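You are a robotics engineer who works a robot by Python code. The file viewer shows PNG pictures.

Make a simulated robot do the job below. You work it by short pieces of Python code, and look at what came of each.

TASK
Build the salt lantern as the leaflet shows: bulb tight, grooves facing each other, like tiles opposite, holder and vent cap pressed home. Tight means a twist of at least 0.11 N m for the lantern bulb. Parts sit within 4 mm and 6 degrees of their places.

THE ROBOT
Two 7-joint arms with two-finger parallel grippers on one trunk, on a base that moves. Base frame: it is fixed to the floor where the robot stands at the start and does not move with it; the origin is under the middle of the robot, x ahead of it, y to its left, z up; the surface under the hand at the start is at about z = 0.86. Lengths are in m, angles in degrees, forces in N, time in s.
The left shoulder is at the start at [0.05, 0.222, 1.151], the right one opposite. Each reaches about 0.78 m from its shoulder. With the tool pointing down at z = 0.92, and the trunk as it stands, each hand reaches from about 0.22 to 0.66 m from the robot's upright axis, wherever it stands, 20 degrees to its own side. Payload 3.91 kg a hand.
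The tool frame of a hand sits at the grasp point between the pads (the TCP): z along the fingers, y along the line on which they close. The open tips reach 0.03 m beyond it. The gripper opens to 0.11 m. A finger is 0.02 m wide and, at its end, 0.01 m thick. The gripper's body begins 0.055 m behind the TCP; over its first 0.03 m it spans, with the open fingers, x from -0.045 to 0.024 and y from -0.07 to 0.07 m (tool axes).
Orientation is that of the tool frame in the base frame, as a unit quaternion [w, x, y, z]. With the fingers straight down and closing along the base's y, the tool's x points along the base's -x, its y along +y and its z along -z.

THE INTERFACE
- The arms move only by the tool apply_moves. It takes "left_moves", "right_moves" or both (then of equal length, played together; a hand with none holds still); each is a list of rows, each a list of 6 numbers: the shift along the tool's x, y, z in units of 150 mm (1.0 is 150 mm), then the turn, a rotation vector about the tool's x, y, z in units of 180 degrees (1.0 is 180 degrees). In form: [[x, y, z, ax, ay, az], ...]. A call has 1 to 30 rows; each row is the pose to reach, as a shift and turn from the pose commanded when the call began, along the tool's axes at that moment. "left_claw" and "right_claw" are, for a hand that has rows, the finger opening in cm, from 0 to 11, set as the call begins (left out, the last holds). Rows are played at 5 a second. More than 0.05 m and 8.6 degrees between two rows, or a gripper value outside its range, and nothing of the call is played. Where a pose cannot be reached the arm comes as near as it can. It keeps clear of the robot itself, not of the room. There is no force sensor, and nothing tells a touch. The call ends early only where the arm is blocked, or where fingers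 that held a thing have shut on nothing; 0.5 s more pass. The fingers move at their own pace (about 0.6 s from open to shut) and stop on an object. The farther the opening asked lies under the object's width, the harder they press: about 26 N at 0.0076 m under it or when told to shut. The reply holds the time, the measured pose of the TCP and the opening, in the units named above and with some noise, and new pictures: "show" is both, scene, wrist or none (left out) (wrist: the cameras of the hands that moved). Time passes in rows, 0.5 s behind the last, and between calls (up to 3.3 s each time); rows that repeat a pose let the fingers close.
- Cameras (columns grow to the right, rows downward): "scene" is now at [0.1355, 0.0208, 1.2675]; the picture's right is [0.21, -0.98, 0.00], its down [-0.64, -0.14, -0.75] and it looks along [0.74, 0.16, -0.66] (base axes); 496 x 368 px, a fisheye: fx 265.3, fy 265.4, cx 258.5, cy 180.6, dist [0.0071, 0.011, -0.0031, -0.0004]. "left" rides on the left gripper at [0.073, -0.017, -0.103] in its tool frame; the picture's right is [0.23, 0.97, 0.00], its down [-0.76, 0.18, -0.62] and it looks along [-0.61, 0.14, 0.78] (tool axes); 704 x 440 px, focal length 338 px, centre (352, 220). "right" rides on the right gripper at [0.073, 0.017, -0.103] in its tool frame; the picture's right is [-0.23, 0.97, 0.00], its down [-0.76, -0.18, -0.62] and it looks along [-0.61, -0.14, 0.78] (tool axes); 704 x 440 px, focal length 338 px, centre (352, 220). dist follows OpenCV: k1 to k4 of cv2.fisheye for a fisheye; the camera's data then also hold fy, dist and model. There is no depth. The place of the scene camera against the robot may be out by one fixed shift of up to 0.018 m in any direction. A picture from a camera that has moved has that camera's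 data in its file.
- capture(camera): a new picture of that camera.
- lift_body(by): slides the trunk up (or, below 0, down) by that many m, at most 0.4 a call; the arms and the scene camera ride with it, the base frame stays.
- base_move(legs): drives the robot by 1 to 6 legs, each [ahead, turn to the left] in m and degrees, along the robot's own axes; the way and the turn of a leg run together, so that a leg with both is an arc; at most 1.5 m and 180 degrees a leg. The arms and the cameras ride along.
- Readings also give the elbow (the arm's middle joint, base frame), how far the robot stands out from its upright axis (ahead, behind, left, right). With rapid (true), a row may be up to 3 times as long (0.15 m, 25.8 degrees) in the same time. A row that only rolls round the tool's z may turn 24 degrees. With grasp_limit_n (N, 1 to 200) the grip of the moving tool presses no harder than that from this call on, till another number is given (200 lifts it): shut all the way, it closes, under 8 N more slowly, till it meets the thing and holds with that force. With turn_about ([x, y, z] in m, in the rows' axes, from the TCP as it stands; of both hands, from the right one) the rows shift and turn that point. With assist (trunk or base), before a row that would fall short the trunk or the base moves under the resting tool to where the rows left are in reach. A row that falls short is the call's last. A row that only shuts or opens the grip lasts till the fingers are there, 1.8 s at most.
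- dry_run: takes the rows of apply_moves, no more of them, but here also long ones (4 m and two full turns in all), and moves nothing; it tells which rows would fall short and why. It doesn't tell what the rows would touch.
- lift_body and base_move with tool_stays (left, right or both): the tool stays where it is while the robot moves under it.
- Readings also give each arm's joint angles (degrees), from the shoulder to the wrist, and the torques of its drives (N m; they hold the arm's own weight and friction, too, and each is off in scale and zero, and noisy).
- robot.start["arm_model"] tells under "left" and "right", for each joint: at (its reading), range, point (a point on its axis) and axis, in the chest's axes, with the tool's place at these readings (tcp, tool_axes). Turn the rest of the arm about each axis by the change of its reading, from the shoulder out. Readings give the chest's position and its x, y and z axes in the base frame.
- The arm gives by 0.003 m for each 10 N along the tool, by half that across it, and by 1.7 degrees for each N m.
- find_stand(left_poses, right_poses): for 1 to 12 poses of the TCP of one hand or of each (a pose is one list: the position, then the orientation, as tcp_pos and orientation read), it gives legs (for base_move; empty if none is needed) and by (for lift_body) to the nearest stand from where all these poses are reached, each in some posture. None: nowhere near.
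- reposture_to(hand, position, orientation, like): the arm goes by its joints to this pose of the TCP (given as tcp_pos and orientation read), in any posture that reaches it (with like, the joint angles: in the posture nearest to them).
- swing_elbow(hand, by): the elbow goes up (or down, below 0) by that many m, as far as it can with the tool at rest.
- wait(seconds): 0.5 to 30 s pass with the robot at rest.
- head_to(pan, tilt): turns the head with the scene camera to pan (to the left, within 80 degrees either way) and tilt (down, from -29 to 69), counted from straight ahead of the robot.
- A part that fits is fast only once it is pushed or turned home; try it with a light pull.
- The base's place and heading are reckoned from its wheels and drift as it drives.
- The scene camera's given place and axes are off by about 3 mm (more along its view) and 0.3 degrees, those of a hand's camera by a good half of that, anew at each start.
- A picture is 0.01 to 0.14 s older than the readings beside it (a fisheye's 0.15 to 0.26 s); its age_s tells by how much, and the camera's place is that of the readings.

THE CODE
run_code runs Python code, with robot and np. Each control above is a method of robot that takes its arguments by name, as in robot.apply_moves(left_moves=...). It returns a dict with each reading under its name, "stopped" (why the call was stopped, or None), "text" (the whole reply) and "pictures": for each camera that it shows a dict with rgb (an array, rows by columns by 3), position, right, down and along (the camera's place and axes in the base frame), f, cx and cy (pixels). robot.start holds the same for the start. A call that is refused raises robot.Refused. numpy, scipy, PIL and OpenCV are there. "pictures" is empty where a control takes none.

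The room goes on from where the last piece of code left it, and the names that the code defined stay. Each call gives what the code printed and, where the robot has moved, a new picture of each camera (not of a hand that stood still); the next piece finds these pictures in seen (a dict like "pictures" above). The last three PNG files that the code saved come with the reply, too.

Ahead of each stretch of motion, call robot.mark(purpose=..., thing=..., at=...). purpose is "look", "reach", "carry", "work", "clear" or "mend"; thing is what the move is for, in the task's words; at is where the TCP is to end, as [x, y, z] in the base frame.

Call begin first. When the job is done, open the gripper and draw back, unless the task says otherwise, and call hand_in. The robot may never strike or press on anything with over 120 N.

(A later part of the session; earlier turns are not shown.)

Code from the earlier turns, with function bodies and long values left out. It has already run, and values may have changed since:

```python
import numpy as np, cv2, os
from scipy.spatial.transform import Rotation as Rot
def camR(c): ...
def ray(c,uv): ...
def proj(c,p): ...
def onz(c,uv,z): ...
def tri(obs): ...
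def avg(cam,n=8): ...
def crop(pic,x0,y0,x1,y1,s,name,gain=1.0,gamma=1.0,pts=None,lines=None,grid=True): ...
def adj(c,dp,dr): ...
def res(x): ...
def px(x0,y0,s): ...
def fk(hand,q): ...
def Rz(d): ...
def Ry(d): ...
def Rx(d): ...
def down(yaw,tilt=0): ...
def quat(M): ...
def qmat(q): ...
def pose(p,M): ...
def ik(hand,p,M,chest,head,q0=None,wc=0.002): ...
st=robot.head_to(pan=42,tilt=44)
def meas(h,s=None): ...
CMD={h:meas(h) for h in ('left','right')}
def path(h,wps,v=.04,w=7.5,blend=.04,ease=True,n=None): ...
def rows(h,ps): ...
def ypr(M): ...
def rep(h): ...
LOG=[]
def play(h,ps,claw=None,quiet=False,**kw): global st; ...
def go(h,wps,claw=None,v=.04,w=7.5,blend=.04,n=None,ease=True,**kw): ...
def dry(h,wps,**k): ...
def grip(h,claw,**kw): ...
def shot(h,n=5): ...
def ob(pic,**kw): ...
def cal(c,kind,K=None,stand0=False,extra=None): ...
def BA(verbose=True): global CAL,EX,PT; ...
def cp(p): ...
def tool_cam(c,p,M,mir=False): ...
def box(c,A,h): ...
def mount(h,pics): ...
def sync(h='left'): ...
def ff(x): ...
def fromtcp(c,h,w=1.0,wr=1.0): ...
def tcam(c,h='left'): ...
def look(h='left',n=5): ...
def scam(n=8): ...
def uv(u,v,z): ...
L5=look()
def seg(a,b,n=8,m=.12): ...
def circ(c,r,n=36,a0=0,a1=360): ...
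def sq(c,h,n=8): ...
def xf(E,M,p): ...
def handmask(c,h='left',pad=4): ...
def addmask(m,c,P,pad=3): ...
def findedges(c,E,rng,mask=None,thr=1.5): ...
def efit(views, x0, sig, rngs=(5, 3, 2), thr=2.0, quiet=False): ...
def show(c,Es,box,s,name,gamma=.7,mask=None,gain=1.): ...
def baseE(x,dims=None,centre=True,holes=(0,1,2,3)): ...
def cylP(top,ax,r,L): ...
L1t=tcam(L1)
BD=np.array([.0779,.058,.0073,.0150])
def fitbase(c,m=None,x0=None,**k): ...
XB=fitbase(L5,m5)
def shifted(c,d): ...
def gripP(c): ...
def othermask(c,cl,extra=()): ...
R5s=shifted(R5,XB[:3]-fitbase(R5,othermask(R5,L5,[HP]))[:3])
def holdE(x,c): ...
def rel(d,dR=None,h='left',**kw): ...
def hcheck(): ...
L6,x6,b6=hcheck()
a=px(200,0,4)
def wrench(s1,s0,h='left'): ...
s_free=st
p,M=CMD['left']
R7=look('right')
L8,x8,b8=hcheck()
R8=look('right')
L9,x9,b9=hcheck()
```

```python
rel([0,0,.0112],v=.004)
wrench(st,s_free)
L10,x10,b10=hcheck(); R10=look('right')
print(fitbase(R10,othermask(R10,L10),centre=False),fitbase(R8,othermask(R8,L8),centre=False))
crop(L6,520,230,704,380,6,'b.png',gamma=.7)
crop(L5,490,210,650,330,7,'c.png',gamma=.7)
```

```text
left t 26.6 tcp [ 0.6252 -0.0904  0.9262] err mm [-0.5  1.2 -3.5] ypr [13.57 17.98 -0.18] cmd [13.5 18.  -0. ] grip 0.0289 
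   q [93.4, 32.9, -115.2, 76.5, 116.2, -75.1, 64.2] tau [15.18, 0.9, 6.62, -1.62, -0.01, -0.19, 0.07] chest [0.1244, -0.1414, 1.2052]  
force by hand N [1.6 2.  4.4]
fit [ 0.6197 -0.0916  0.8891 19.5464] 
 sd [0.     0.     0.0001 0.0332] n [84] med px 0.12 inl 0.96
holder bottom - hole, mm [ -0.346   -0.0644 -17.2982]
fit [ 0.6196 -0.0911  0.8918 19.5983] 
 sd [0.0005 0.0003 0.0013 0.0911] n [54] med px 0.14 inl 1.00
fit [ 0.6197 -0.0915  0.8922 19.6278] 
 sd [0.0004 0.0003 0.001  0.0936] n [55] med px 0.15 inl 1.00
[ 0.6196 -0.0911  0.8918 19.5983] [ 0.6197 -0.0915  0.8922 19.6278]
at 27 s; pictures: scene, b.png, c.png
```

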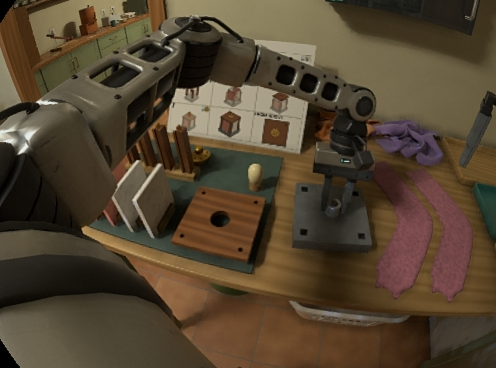

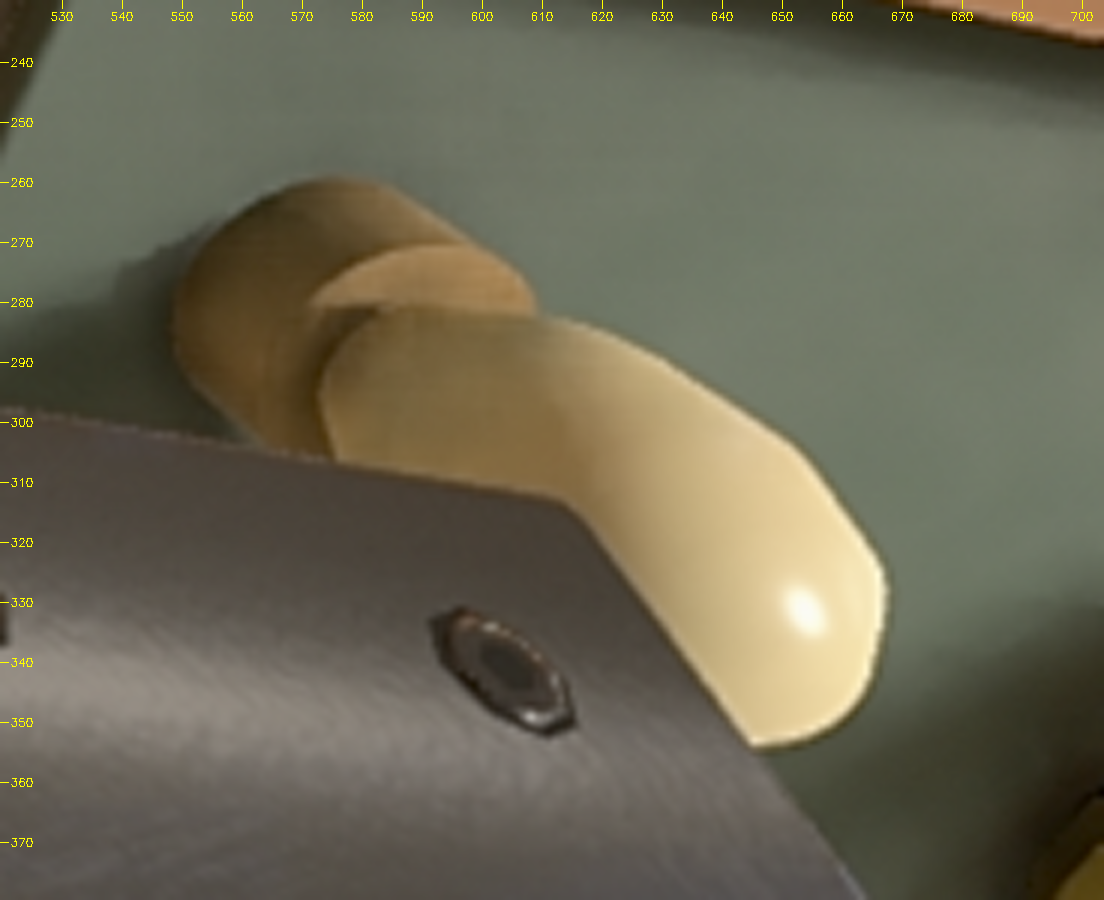

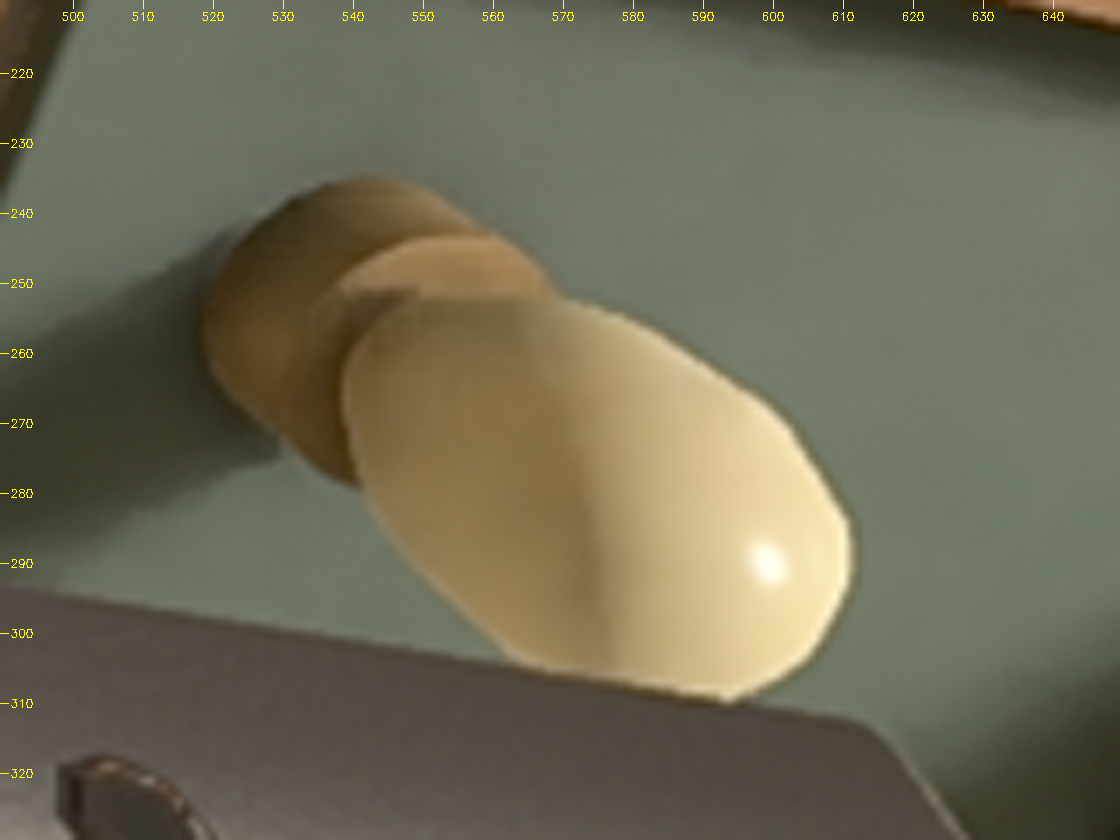

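```python
L0c=cp('L0');R0c=cp('R0')
def standE(x,c):
    d=c['position']-x[:3]; an=np.degrees(np.arctan2(d[1],d[0]))
    return np.vstack([circ(x[:3],x[3],16,an-80,an+80),circ([x[0],x[1],x[4]],x[3],14,an-70,an+60)])
cs=[L5,L6,L1t,R0c]
xs=efit([(c,(lambda x,c=c:standE(x,c)),handmask(c) if 'M' in c else None) for c in cs],[.634,.094,.866,.013,.886],[.003,.003,.002,.002,.004],rngs=(6,4,2))
def sil(c,xy,pts):
    out=[]
    for q in pts:
        d=ray(c,q); o=c['position']; t=((xy-o[:2])@d[:2])/(d[:2]@d[:2]); P=o+t*d; out.append([P[2],np.linalg.norm(P[:2]-xy)])
    return np.array(out)
a=px(490,210,7); print(sil(L5,xs[:2],[a(*q) for q in[(420,298),(550,297),(635,322),(775,408),(845,515),(800,665),(725,702),(525,665),(385,525)]]))
a=px(520,230,6); print(sil(L6,xs[:2],[a(*q) for q in[(410,306),(560,316),(660,355),(795,448),(878,560),(760,748)]]))
prof=[(.886,.007),(.897,.012),(.908,.016),(.92,.016),(.93,.012),(.936,.006)]
Es=[circ([xs[0],xs[1],z],r,60) for z,r in prof]
show(L5,Es+[standE(xs,L5)],(490,210,650,330),7,'a.png')
show(L1t,Es+[standE(xs,L1t)],(400,60,480,135),12,'b.png')
```

```text
fit [0.6338 0.093  0.8658 0.0149 0.8919] 
 sd [0.0002 0.0003 0.0005 0.0002 0.0005] n [20, 20, 21, 28] med px 0.59 inl 0.65
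[[0.8768 0.0067]
 [0.8906 0.0147]
 [0.901  0.0173]
 [0.9196 0.0178]
 [0.932  0.0133]
 [0.9391 0.0006]
 [0.9371 0.006 ]
 [0.9212 0.0154]
 [0.8971 0.0144]]
[[0.8779 0.0068]
 [0.892  0.015 ]
 [0.9027 0.0173]
 [0.9182 0.0171]
 [0.9298 0.013 ]
 [0.9351 0.006 ]]
at 27 s; pictures: a.png, b.png
```

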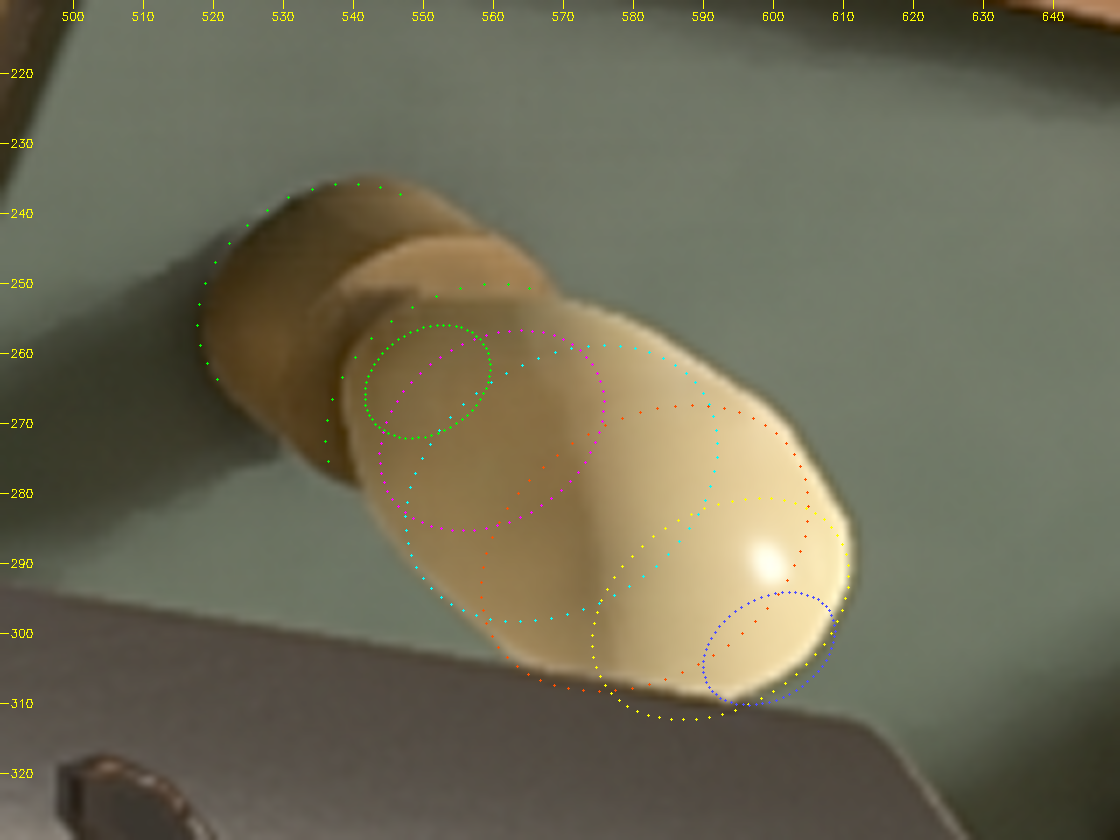

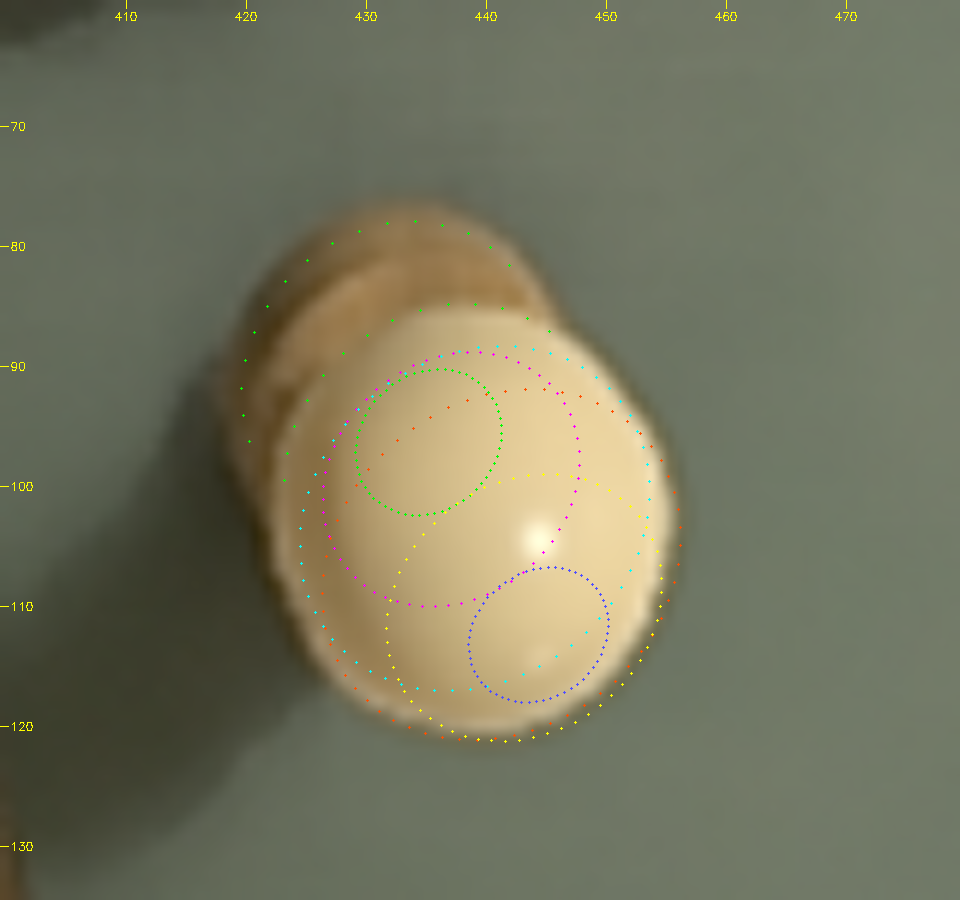

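```python
robot.mark(purpose='clear',thing='holder',at=[.626,-.09,.98])
grip('left',5.5)
sync(); p=CMD['left'][0]
BU=np.array([.633,.092]); MB=down(103)
W=[(p+[0,0,.05],down(20,12),.025),([*BU,1.0],MB),([*BU,.975],MB,.02)]
dry('left',W)
robot.mark(purpose='reach',thing='bulb',at=[*BU,.924])
go('left',W,w=8.2,blend=.03)
L11=look()
prof=[(.892,.0125),(.903,.0165),(.919,.0165),(.93,.012),(.936,.006)]
show(L11,[circ([*BU,z],r,60) for z,r in prof]+[circ([*BU,.866],.015),circ([*BU,.884],.015)],(270,60,440,210),7,'a.png')
```

```text
left t 27.4 tcp [ 0.6273 -0.09    0.93  ] err mm [1.6 1.6 0.3] ypr [13.69 17.98 -0.16] cmd [13.5 18.  -0. ] grip 0.055 
   q [93.5, 33.0, -115.0, 76.3, 116.3, -75.4, 64.1] tau [12.67, -0.82, 5.56, -0.88, 0.24, 0.01, 0.05] chest [0.1242, -0.1412, 1.2055]  
16 rows; every row is in reach
left t 30.7 tcp [0.6319 0.0905 0.9746] err mm [-1.1 -1.5 -0.4] ypr [102.75  -0.55  -0.14] cmd [103.   0.   0.] grip 0.055 
   q [109.1, 64.9, -122.4, 100.2, 95.0, -74.3, 150.0] tau [8.94, -2.27, 6.07, -0.78, -0.05, 0.14, -0.01] chest [0.1241, -0.1412, 1.2052]
at 31 s; pictures: scene, left, a.png
```

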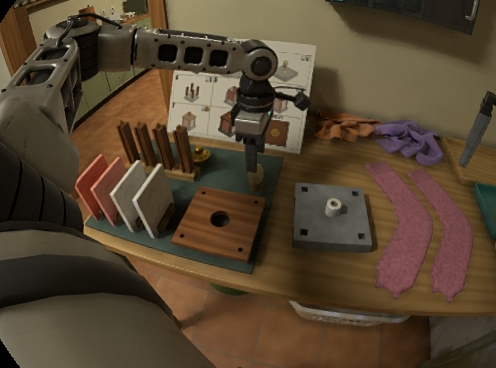

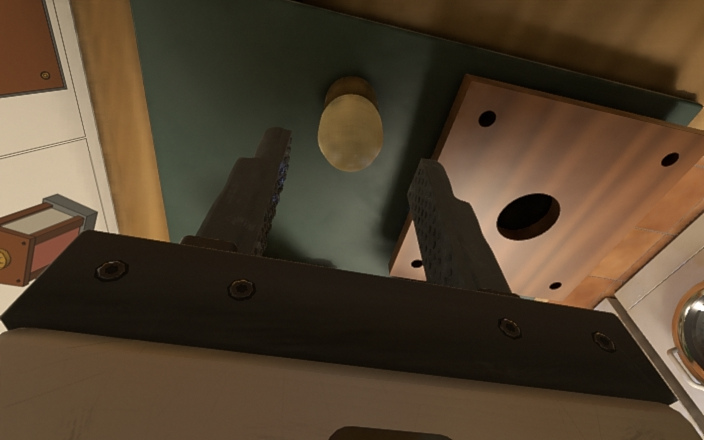

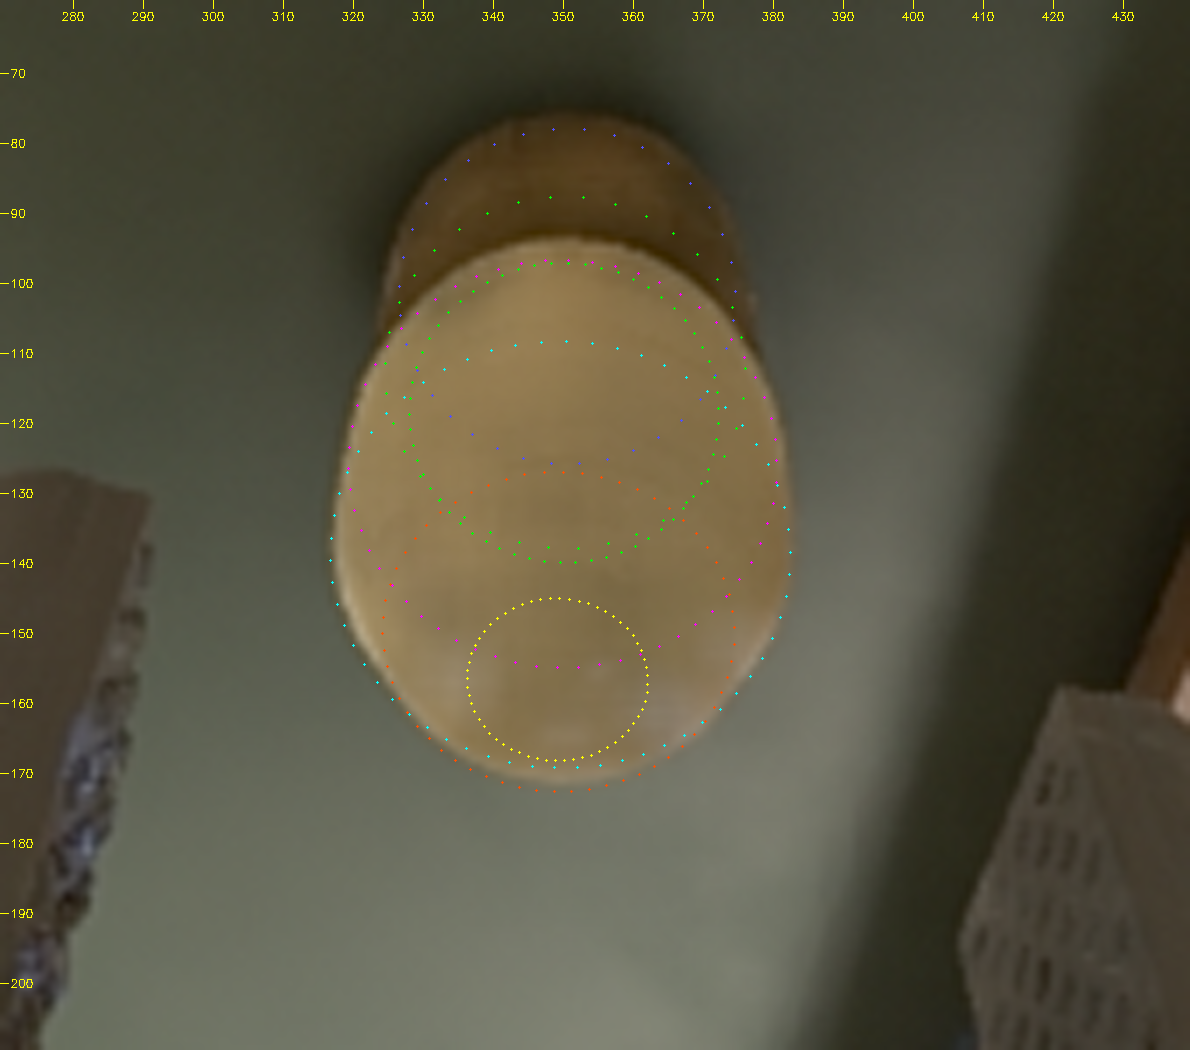

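```python
def syncc(c,h='left'): CMD[h]=(c['p'].copy(),c['M'].copy())
syncc(L11); print(ypr(L11['M']))
BU=np.array([.6333,.0909])
go('left',[([*BU,.925],MB)],v=.02,claw=4.6)
grip('left',0,grasp_limit_n=12)
L12=look()
show(L12,[circ([*L12['p'][:2],z],r,60) for z,r in prof]+[circ([*L12['p'][:2],.866],.015)],(270,80,440,260),6,'a.png')
```

```text
[102.74  -0.46  -0.23]
left t 31.9 tcp [0.6329 0.0921 0.9256] err mm [-0.4  1.2  0.6] ypr [103.24   0.05   0.25] cmd [103.   0.   0.] grip 0.0457 
   q [102.1, 63.4, -123.2, 97.5, 92.9, -67.2, 150.0] tau [9.35, -1.25, 5.9, -0.43, -0.09, 0.19, 0.03] chest [0.1241, -0.1412, 1.2052]  
left t 33.1 tcp [0.6329 0.0921 0.9255] err mm [-0.4  1.2  0.5] ypr [103.24   0.05   0.25] cmd [103.   0.   0.] grip 0.0326 
   q [102.1, 63.4, -123.2, 97.6, 92.9, -67.2, 150.1] tau [8.9, -1.85, 6.03, -0.87, 0.01, 0.14, 0.01] chest [0.1241, -0.1412, 1.2052]
at 33 s; pictures: scene, left, a.png
```

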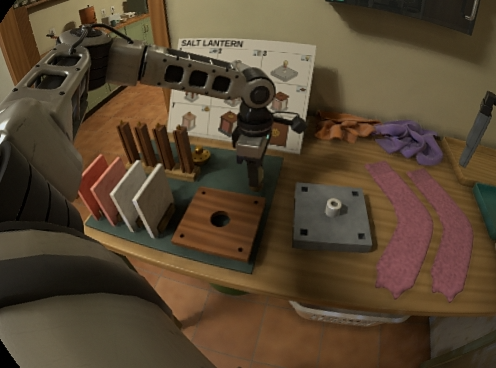

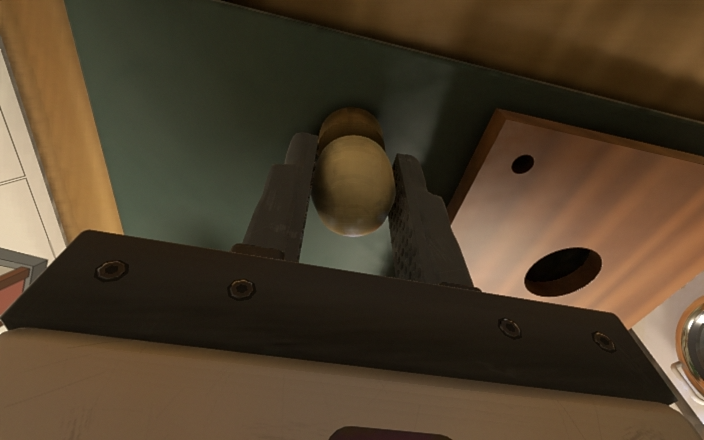

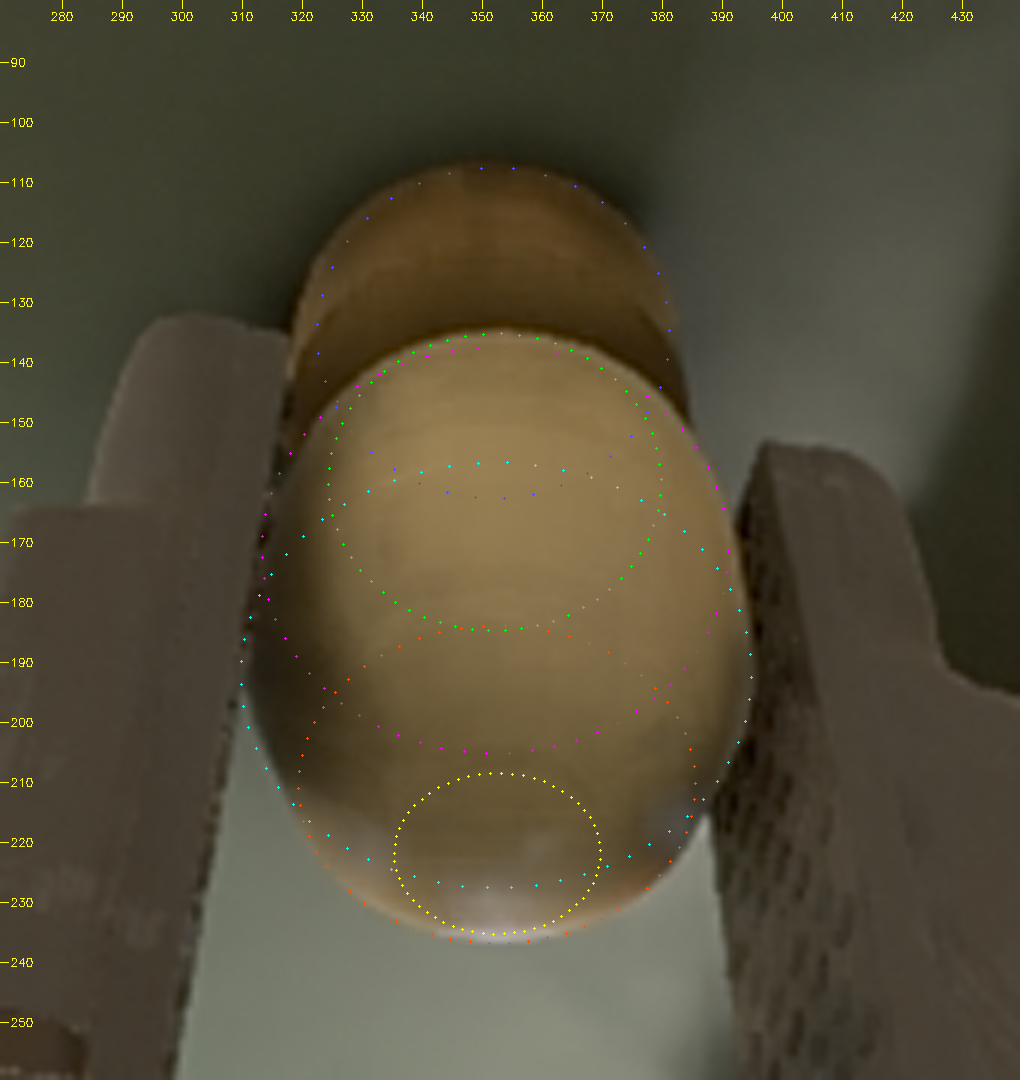

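```python
p=CMD['left'][0]; MB=down(98)
W=[(p+[0,0,.035],None,.015),(p+[0,-.01,.085],None),([.6205,-.0914,1.01],MB),([.6205,-.0914,.99],MB,.015)]
dry('left',W)
robot.mark(purpose='carry',thing='bulb',at=[.6205,-.0914,.965])
go('left',W,blend=.03)
L13=look();R13=look('right');S13=scam()
def bulbE(c): return [xf(circ([0,0,0],r,60),c['M'],c['p']+c['M']@[0,0,.9255-z]) for z,r in prof+[(.866,.007),(.884,.007)]]
m=addmask(handmask(L13),L13,np.vstack(bulbE(L13))[:,:3])
x13=fitbase(L13,m,centre=False); print(L13['p']+L13['M']@[0,0,.0595]-x13[:3])
show(L13,bulbE(L13)+[baseE(x13,BD),circ([*x13[:2],x13[2]+.025],.0075)],(270,80,440,260),6,'a.png')
R13s=shifted(R13,x13[:3]-fitbase(R13,othermask(R13,L13),centre=False)[:3]); S13s=shifted(S13,x13[:3]-fitbase(S13,othermask(S13,L13),centre=False)[:3])
show(R13s,bulbE(L13)[-3:]+[baseE(x13,BD)],(540,0,704,110),7,'b.png')
show(S13s,[e[::4] for e in bulbE(L13)[-3:]],(305,155,365,225),14,'c.png')
```

```text
11 rows; every row is in reach
left t 35.7 tcp [ 0.6217 -0.092   0.9902] err mm [ 1.2 -0.6  0.2] ypr [98.19  0.08  0.09] cmd [98.  0.  0.] grip 0.032 
   q [104.8, 37.6, -115.1, 95.9, 100.6, -73.1, 167.0] tau [12.12, -0.34, 6.11, -1.24, -0.07, 0.14, 0.05] chest [0.1242, -0.1413, 1.2051]  
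fit [ 0.6214 -0.0931  0.8894 19.5457] 
 sd [0.     0.0001 0.0001 0.0415] n [68] med px 0.08 inl 1.00
[0.0002 0.0009 0.0413]
fit [ 0.6198 -0.0911  0.8913 19.5625] 
 sd [0.0003 0.0002 0.0006 0.0817] n [81] med px 0.17 inl 0.99
fit [ 0.6189 -0.0912  0.8929 19.6043] 
 sd [0.0005 0.0001 0.0005 0.1015] n [186] med px 0.17 inl 0.99
at 36 s; pictures: scene, left, a.png, b.png, c.png
```

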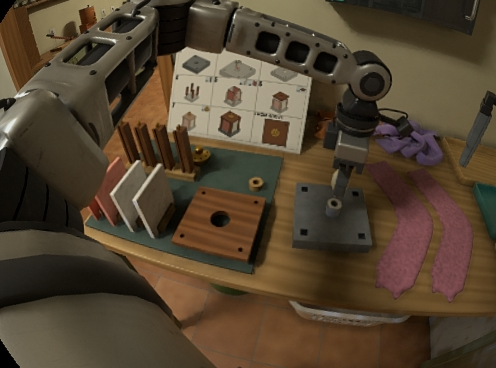

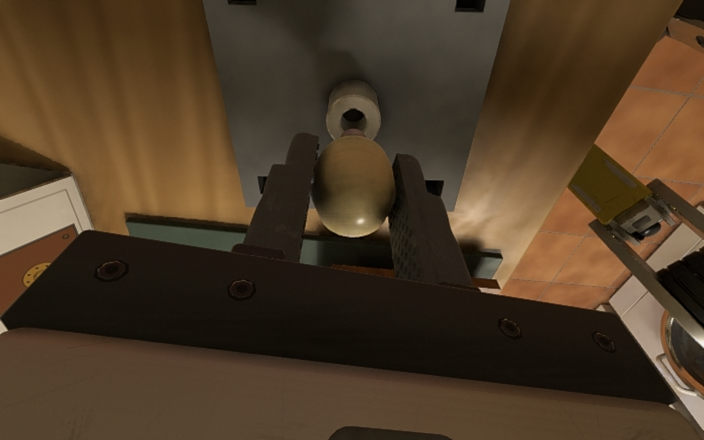

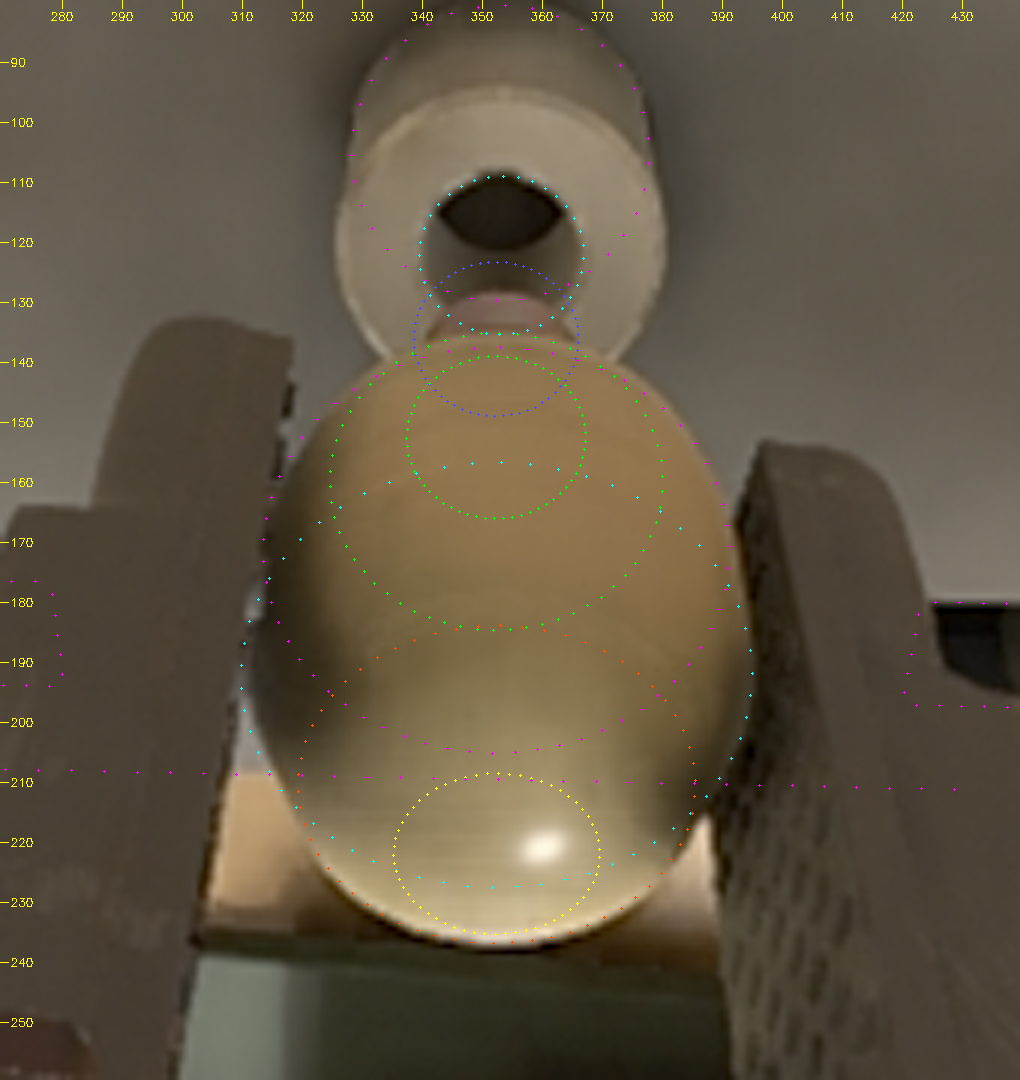

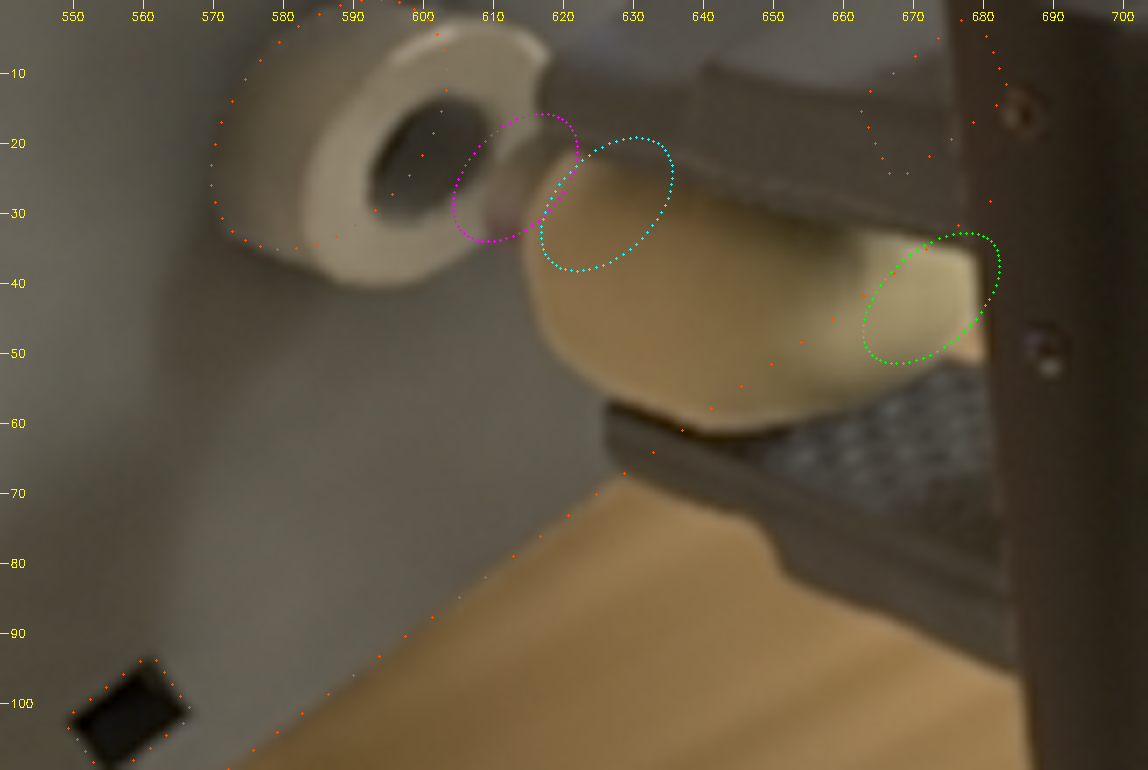

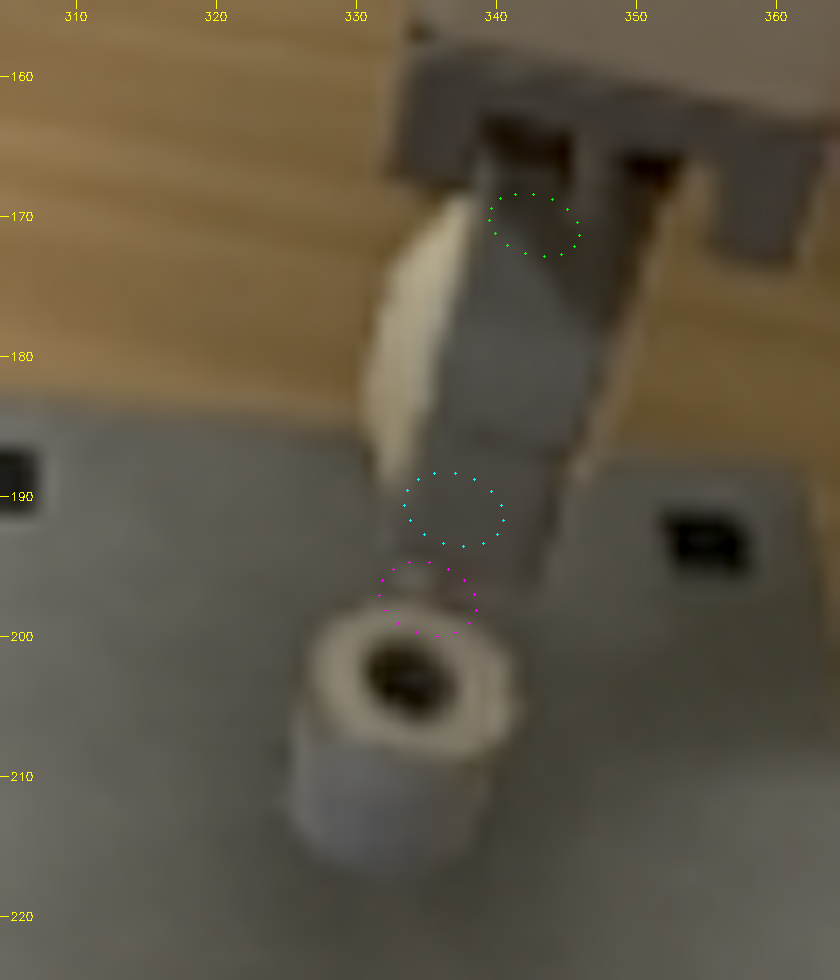

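```python
def bcheck():
    c=look(); m=addmask(handmask(c),c,np.vstack(bulbE(c))[:,:3]); x=fitbase(c,m,centre=False)
    print('tcp axis - base, mm',np.round((c['p']+c['M']@[0,0,.05]-x[:3])*1e3,2),ypr(c['M'])); return c,x
s_free=st; p,M=CMD['left']
go('left',[(p+[-.0002,-.0009,-.013],M,.01),(p+[-.0002,-.0009,-.027],M,.004)],blend=.003)
wrench(st,s_free); L14,x14=bcheck()
crop(L14,270,80,440,260,6,'a.png',gamma=.7)
```

```text
left t 37.1 tcp [ 0.6215 -0.0929  0.9644] err mm [ 1.2 -0.6  1.4] ypr [98.19  0.24  0.1 ] cmd [98.  0.  0.] grip 0.032 
   q [102.9, 36.6, -117.6, 95.1, 99.3, -69.5, 167.2] tau [11.42, -1.05, 6.08, -1.18, -0.17, 0.13, 0.08] chest [0.1224, -0.1409, 1.205]  
force by hand N [ 0.4  0.  -1.1]
fit [ 0.621  -0.0933  0.8888 19.5328] 
 sd [0.     0.0001 0.0001 0.036 ] n [76] med px 0.08 inl 1.00
tcp axis - base, mm [ 0.48  0.29 25.65] [98.1   0.16  0.03]
at 37 s; pictures: scene, left, a.png
```

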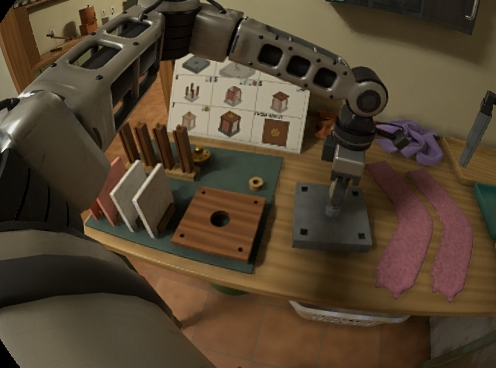

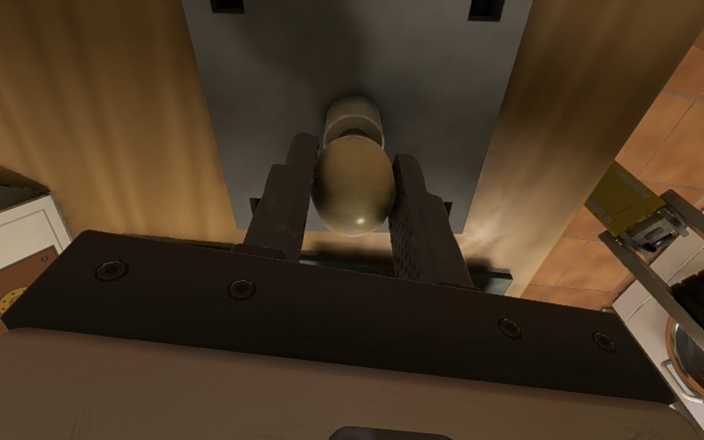

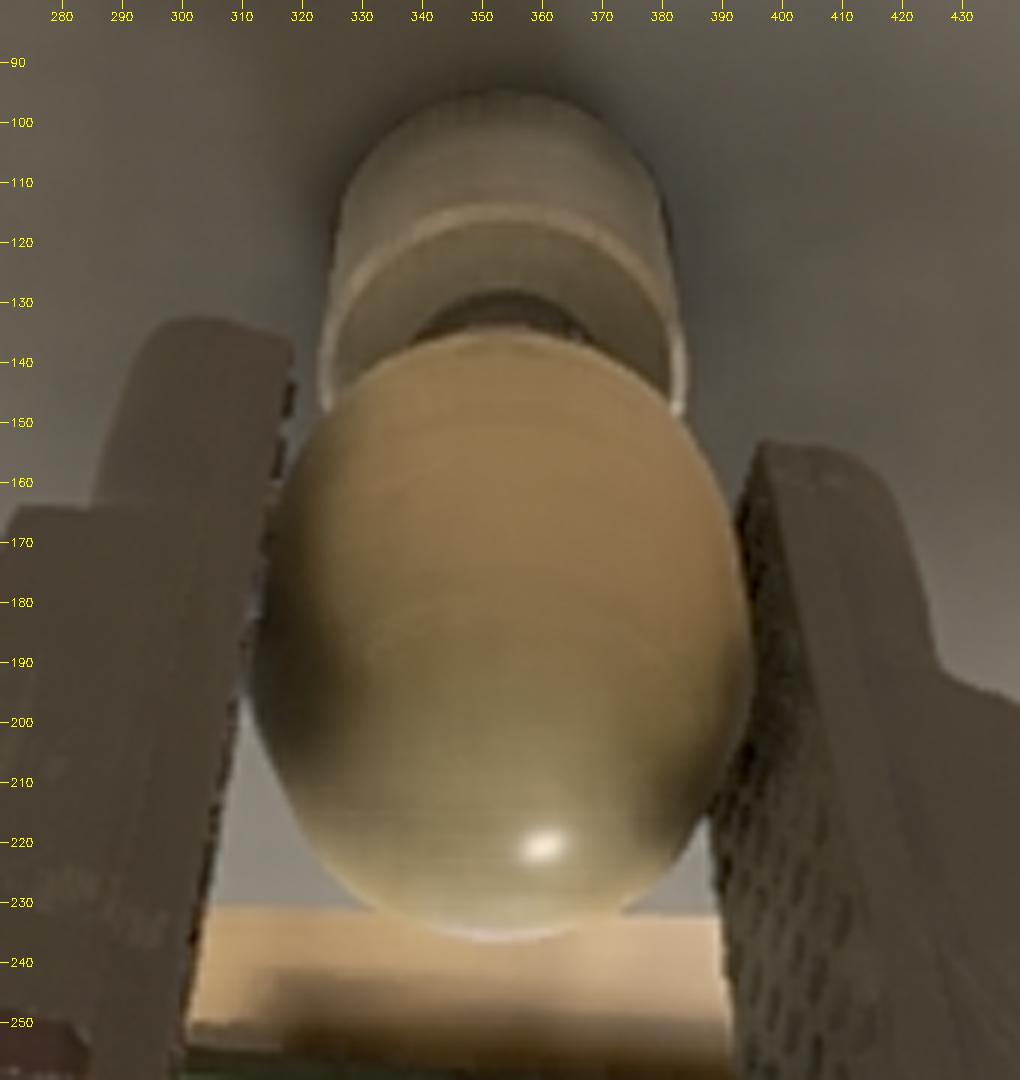

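```python
robot.mark(purpose='work',thing='bulb',at=[.621,-.093,.957])
rel([-.0003,-.0002,-.003],v=.003)
wrench(st,s_free); L15,x15=bcheck()
crop(L15,270,80,440,260,6,'a.png',gamma=.7)
```

```text
left t 37.8 tcp [ 0.6212 -0.0931  0.9643] err mm [ 1.2 -0.6  4.3] ypr [98.03  0.01 -0.16] cmd [98.  0.  0.] grip 0.032 
   q [102.9, 36.4, -117.6, 95.1, 99.0, -69.5, 167.5] tau [9.28, -1.58, 4.61, -0.68, 0.21, 0.33, 0.05] chest [0.122, -0.1407, 1.2052]  
force by hand N [-1.  -1.5 -6.4]
fit [ 0.6212 -0.0931  0.8893 19.4712] 
 sd [0.     0.0001 0.0001 0.0364] n [77] med px 0.07 inl 1.00
tcp axis - base, mm [ 0.22  0.01 24.96] [98.08  0.03 -0.2 ]
at 38 s; pictures: scene, a.png
```

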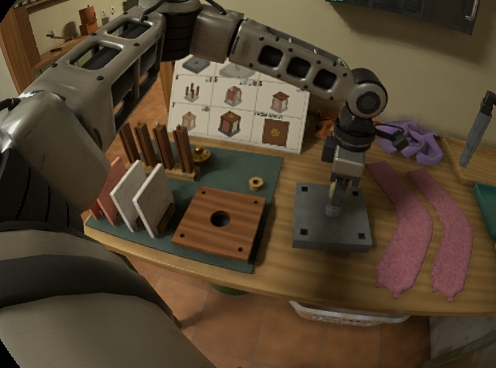

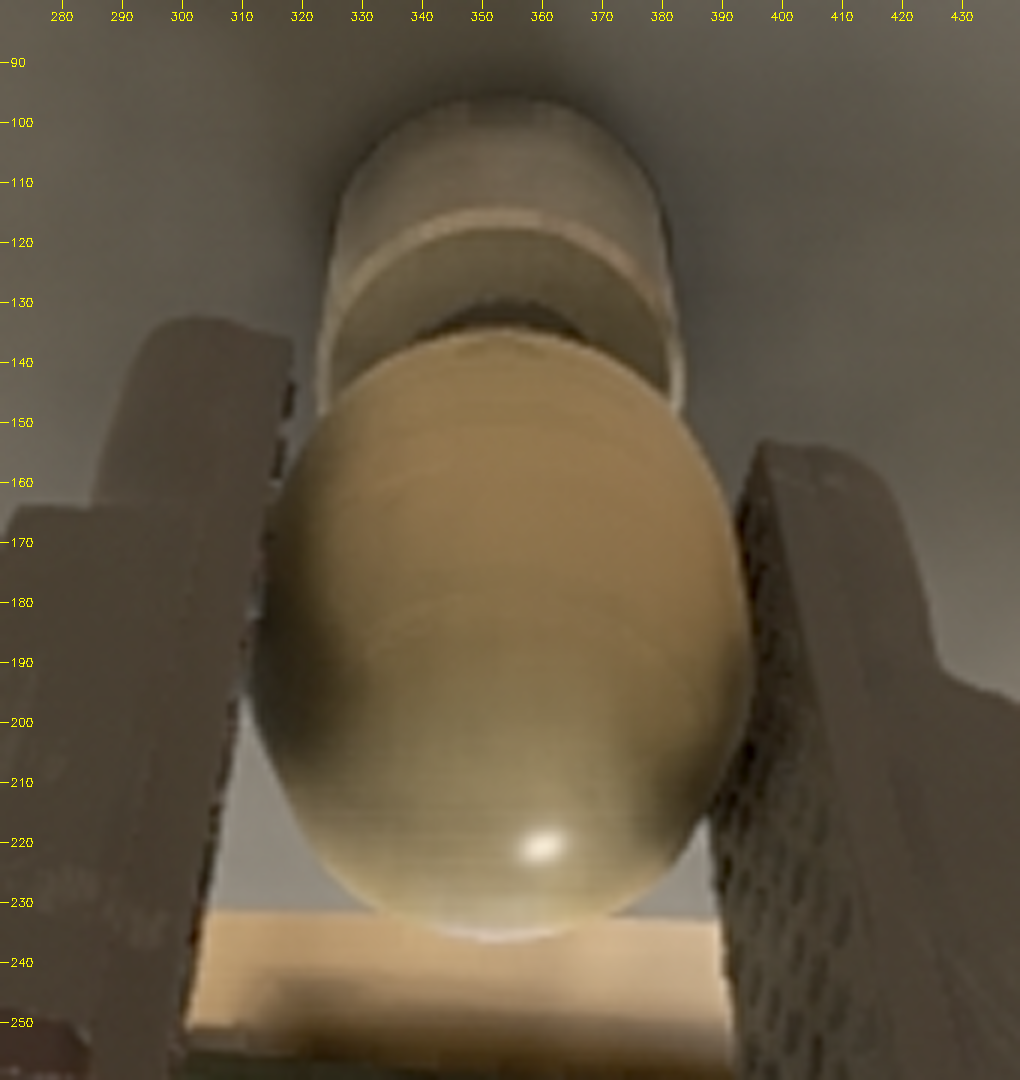

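```python
def roll(a,step=15,**kw):
    p,M=CMD['left']; n=int(np.ceil(abs(a)/step))
    return play('left',[(p,M@Rz(a*(i+1)/n)) for i in range(n)],**kw)
tot=0
for a in (120,90,45,40,35):
    ok=roll(a); tot+=a; wrench(st,s_free); c,x=bcheck(); t7=st['left_joint torques'][6]
    print('== turned',tot,'tau7',t7,'base yaw',x[3])
    if not ok or t7<-.15 or abs(x[3]-19.5)>.8: break
```

```text
left t 40.0 tcp [ 0.6201 -0.0918  0.9637] err mm [0.1 0.7 3.7] ypr [-21.56  -0.09   0.13] cmd [-22.   0.   0.] grip 0.032 
   q [99.5, 37.7, -112.9, 95.2, 96.2, -72.5, 48.3] tau [8.95, -1.1, 4.85, -0.91, -0.06, 0.3, -0.05] chest [0.122, -0.1408, 1.2055]  
force by hand N [ 0.2 -1.  -6.5]
fit [ 0.62   -0.0912  0.8899 19.2737] 
 sd [0.     0.     0.0001 0.0307] n [112] med px 0.08 inl 1.00
tcp axis - base, mm [ 0.15 -0.54 23.8 ] [-21.61  -0.05   0.1 ]
== turned 120 tau7 -0.05 base yaw 19.273672807419103
left t 41.6 tcp [ 0.6216 -0.0916  0.9635] err mm [1.6 0.9 3.5] ypr [-111.92    0.03    0.16] cmd [-112.    0.    0.] grip 0.032 
   q [97.1, 38.5, -109.6, 95.4, 94.1, -74.4, -41.7] tau [9.4, -0.99, 5.53, -0.09, 0.28, 0.26, -0.05] chest [0.1222, -0.1408, 1.2052]  
force by hand N [-1.7 -1.4 -4.2]
fit [ 0.6223 -0.0909  0.8904 19.0334] 
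 sd [0.     0.     0.0001 0.0317] n [113] med px 0.12 inl 1.00
tcp axis - base, mm [-0.61 -0.67 23.09] [-111.93    0.06    0.12]
== turned 210 tau7 -0.05 base yaw 19.033374653035985
left t 42.5 tcp [ 0.6218 -0.0918  0.9631] err mm [1.8 0.7 3.1] ypr [-156.57    0.14   -0.09] cmd [-157.    0.    0.] grip 0.032 
   q [96.4, 38.4, -109.1, 95.0, 93.8, -74.7, -86.4] tau [9.39, -0.91, 5.37, -0.04, 0.24, 0.22, -0.05] chest [0.1238, -0.141, 1.2064]  
force by hand N [-1.6 -1.1 -4.4]
fit [ 0.6227 -0.0916  0.8903 18.7134] 
 sd [0.     0.     0.0001 0.035 ] n [94] med px 0.12 inl 1.00
tcp axis - base, mm [-0.86 -0.09 22.81] [-156.51    0.11   -0.1 ]
== turned 255 tau7 -0.05 base yaw 18.713361959407735
left t 43.5 tcp [ 0.6215 -0.0916  0.9614] err mm [1.5 0.9 1.4] ypr [163.32   0.08  -0.24] cmd [163.   0.   0.] grip 0.032 
   q [96.0, 38.6, -108.4, 95.1, 93.3, -75.2, -126.4] tau [10.14, -0.98, 6.1, 0.22, 0.23, 0.2, 0.0] chest [0.1243, -0.1417, 1.2061]  
force by hand N [-1.7 -1.1 -2.2]
fit [ 0.6223 -0.0916  0.8888 18.3167] 
 sd [0.     0.     0.0001 0.0347] n [107] med px 0.15 inl 0.98
tcp axis - base, mm [-0.66  0.19 22.57] [163.33   0.14  -0.22]
== turned 295 tau7 0.0 base yaw 18.31674049993944
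at 43 s; pictures: scene, left
```

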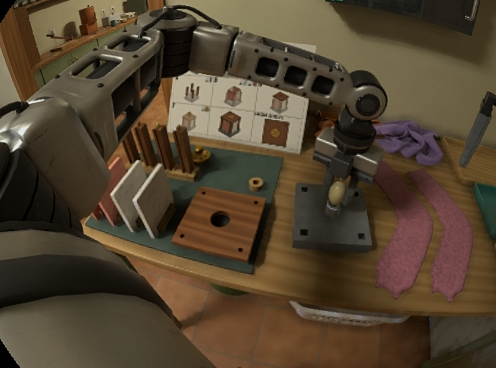

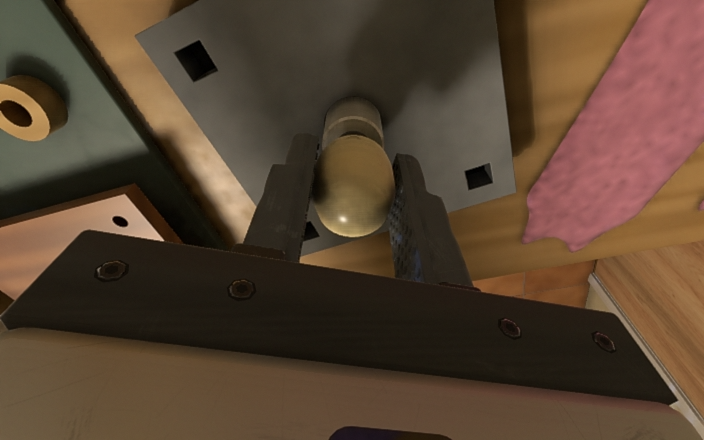

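```python
L16=c; R16=look('right');S16=scam()
fitbase(R16,othermask(R16,L16),centre=False);fitbase(S16,othermask(S16,L16),centre=False)
crop(L16,270,80,440,260,6,'a.png',gamma=.7)
crop(R16,440,0,704,200,4,'b.png',gamma=.7)
print([ (s_['time_s'],s_['left_joint angles'][6],s_['left_joint torques'][6]) for _,_,s_ in LOG])
```

```text
fit [ 0.6207 -0.0908  0.8919 19.5966] 
 sd [0.0004 0.0003 0.001  0.0825] n [66] med px 0.22 inl 1.00
fit [ 0.6186 -0.0911  0.8933 19.7859] 
 sd [0.0005 0.0001 0.0006 0.1173] n [150] med px 0.14 inl 0.97
[(13.0, -3.0, 0.06), (14.6, -3.0, 0.06), (15.7, -4.5, 0.04), (16.7, -4.5, 0.02), (21.1, 66.1, 0.01), (22.3, 65.3, 0.06), (23.7, 64.9, -0.04), (24.9, 64.5, -0.04), (25.6, 64.3, -0.05), (26.6, 64.2, 0.07), (27.4, 64.1, 0.05), (30.7, 150.0, -0.01), (31.9, 150.0, 0.03), (33.1, 150.1, 0.01), (35.7, 167.0, 0.05), (37.1, 167.2, 0.08), (37.8, 167.5, 0.05), (40.0, 48.3, -0.05), (41.6, -41.7, -0.05), (42.5, -86.4, -0.05), (43.5, -126.4, 0.0)]
at 43 s; pictures: a.png, b.png
```

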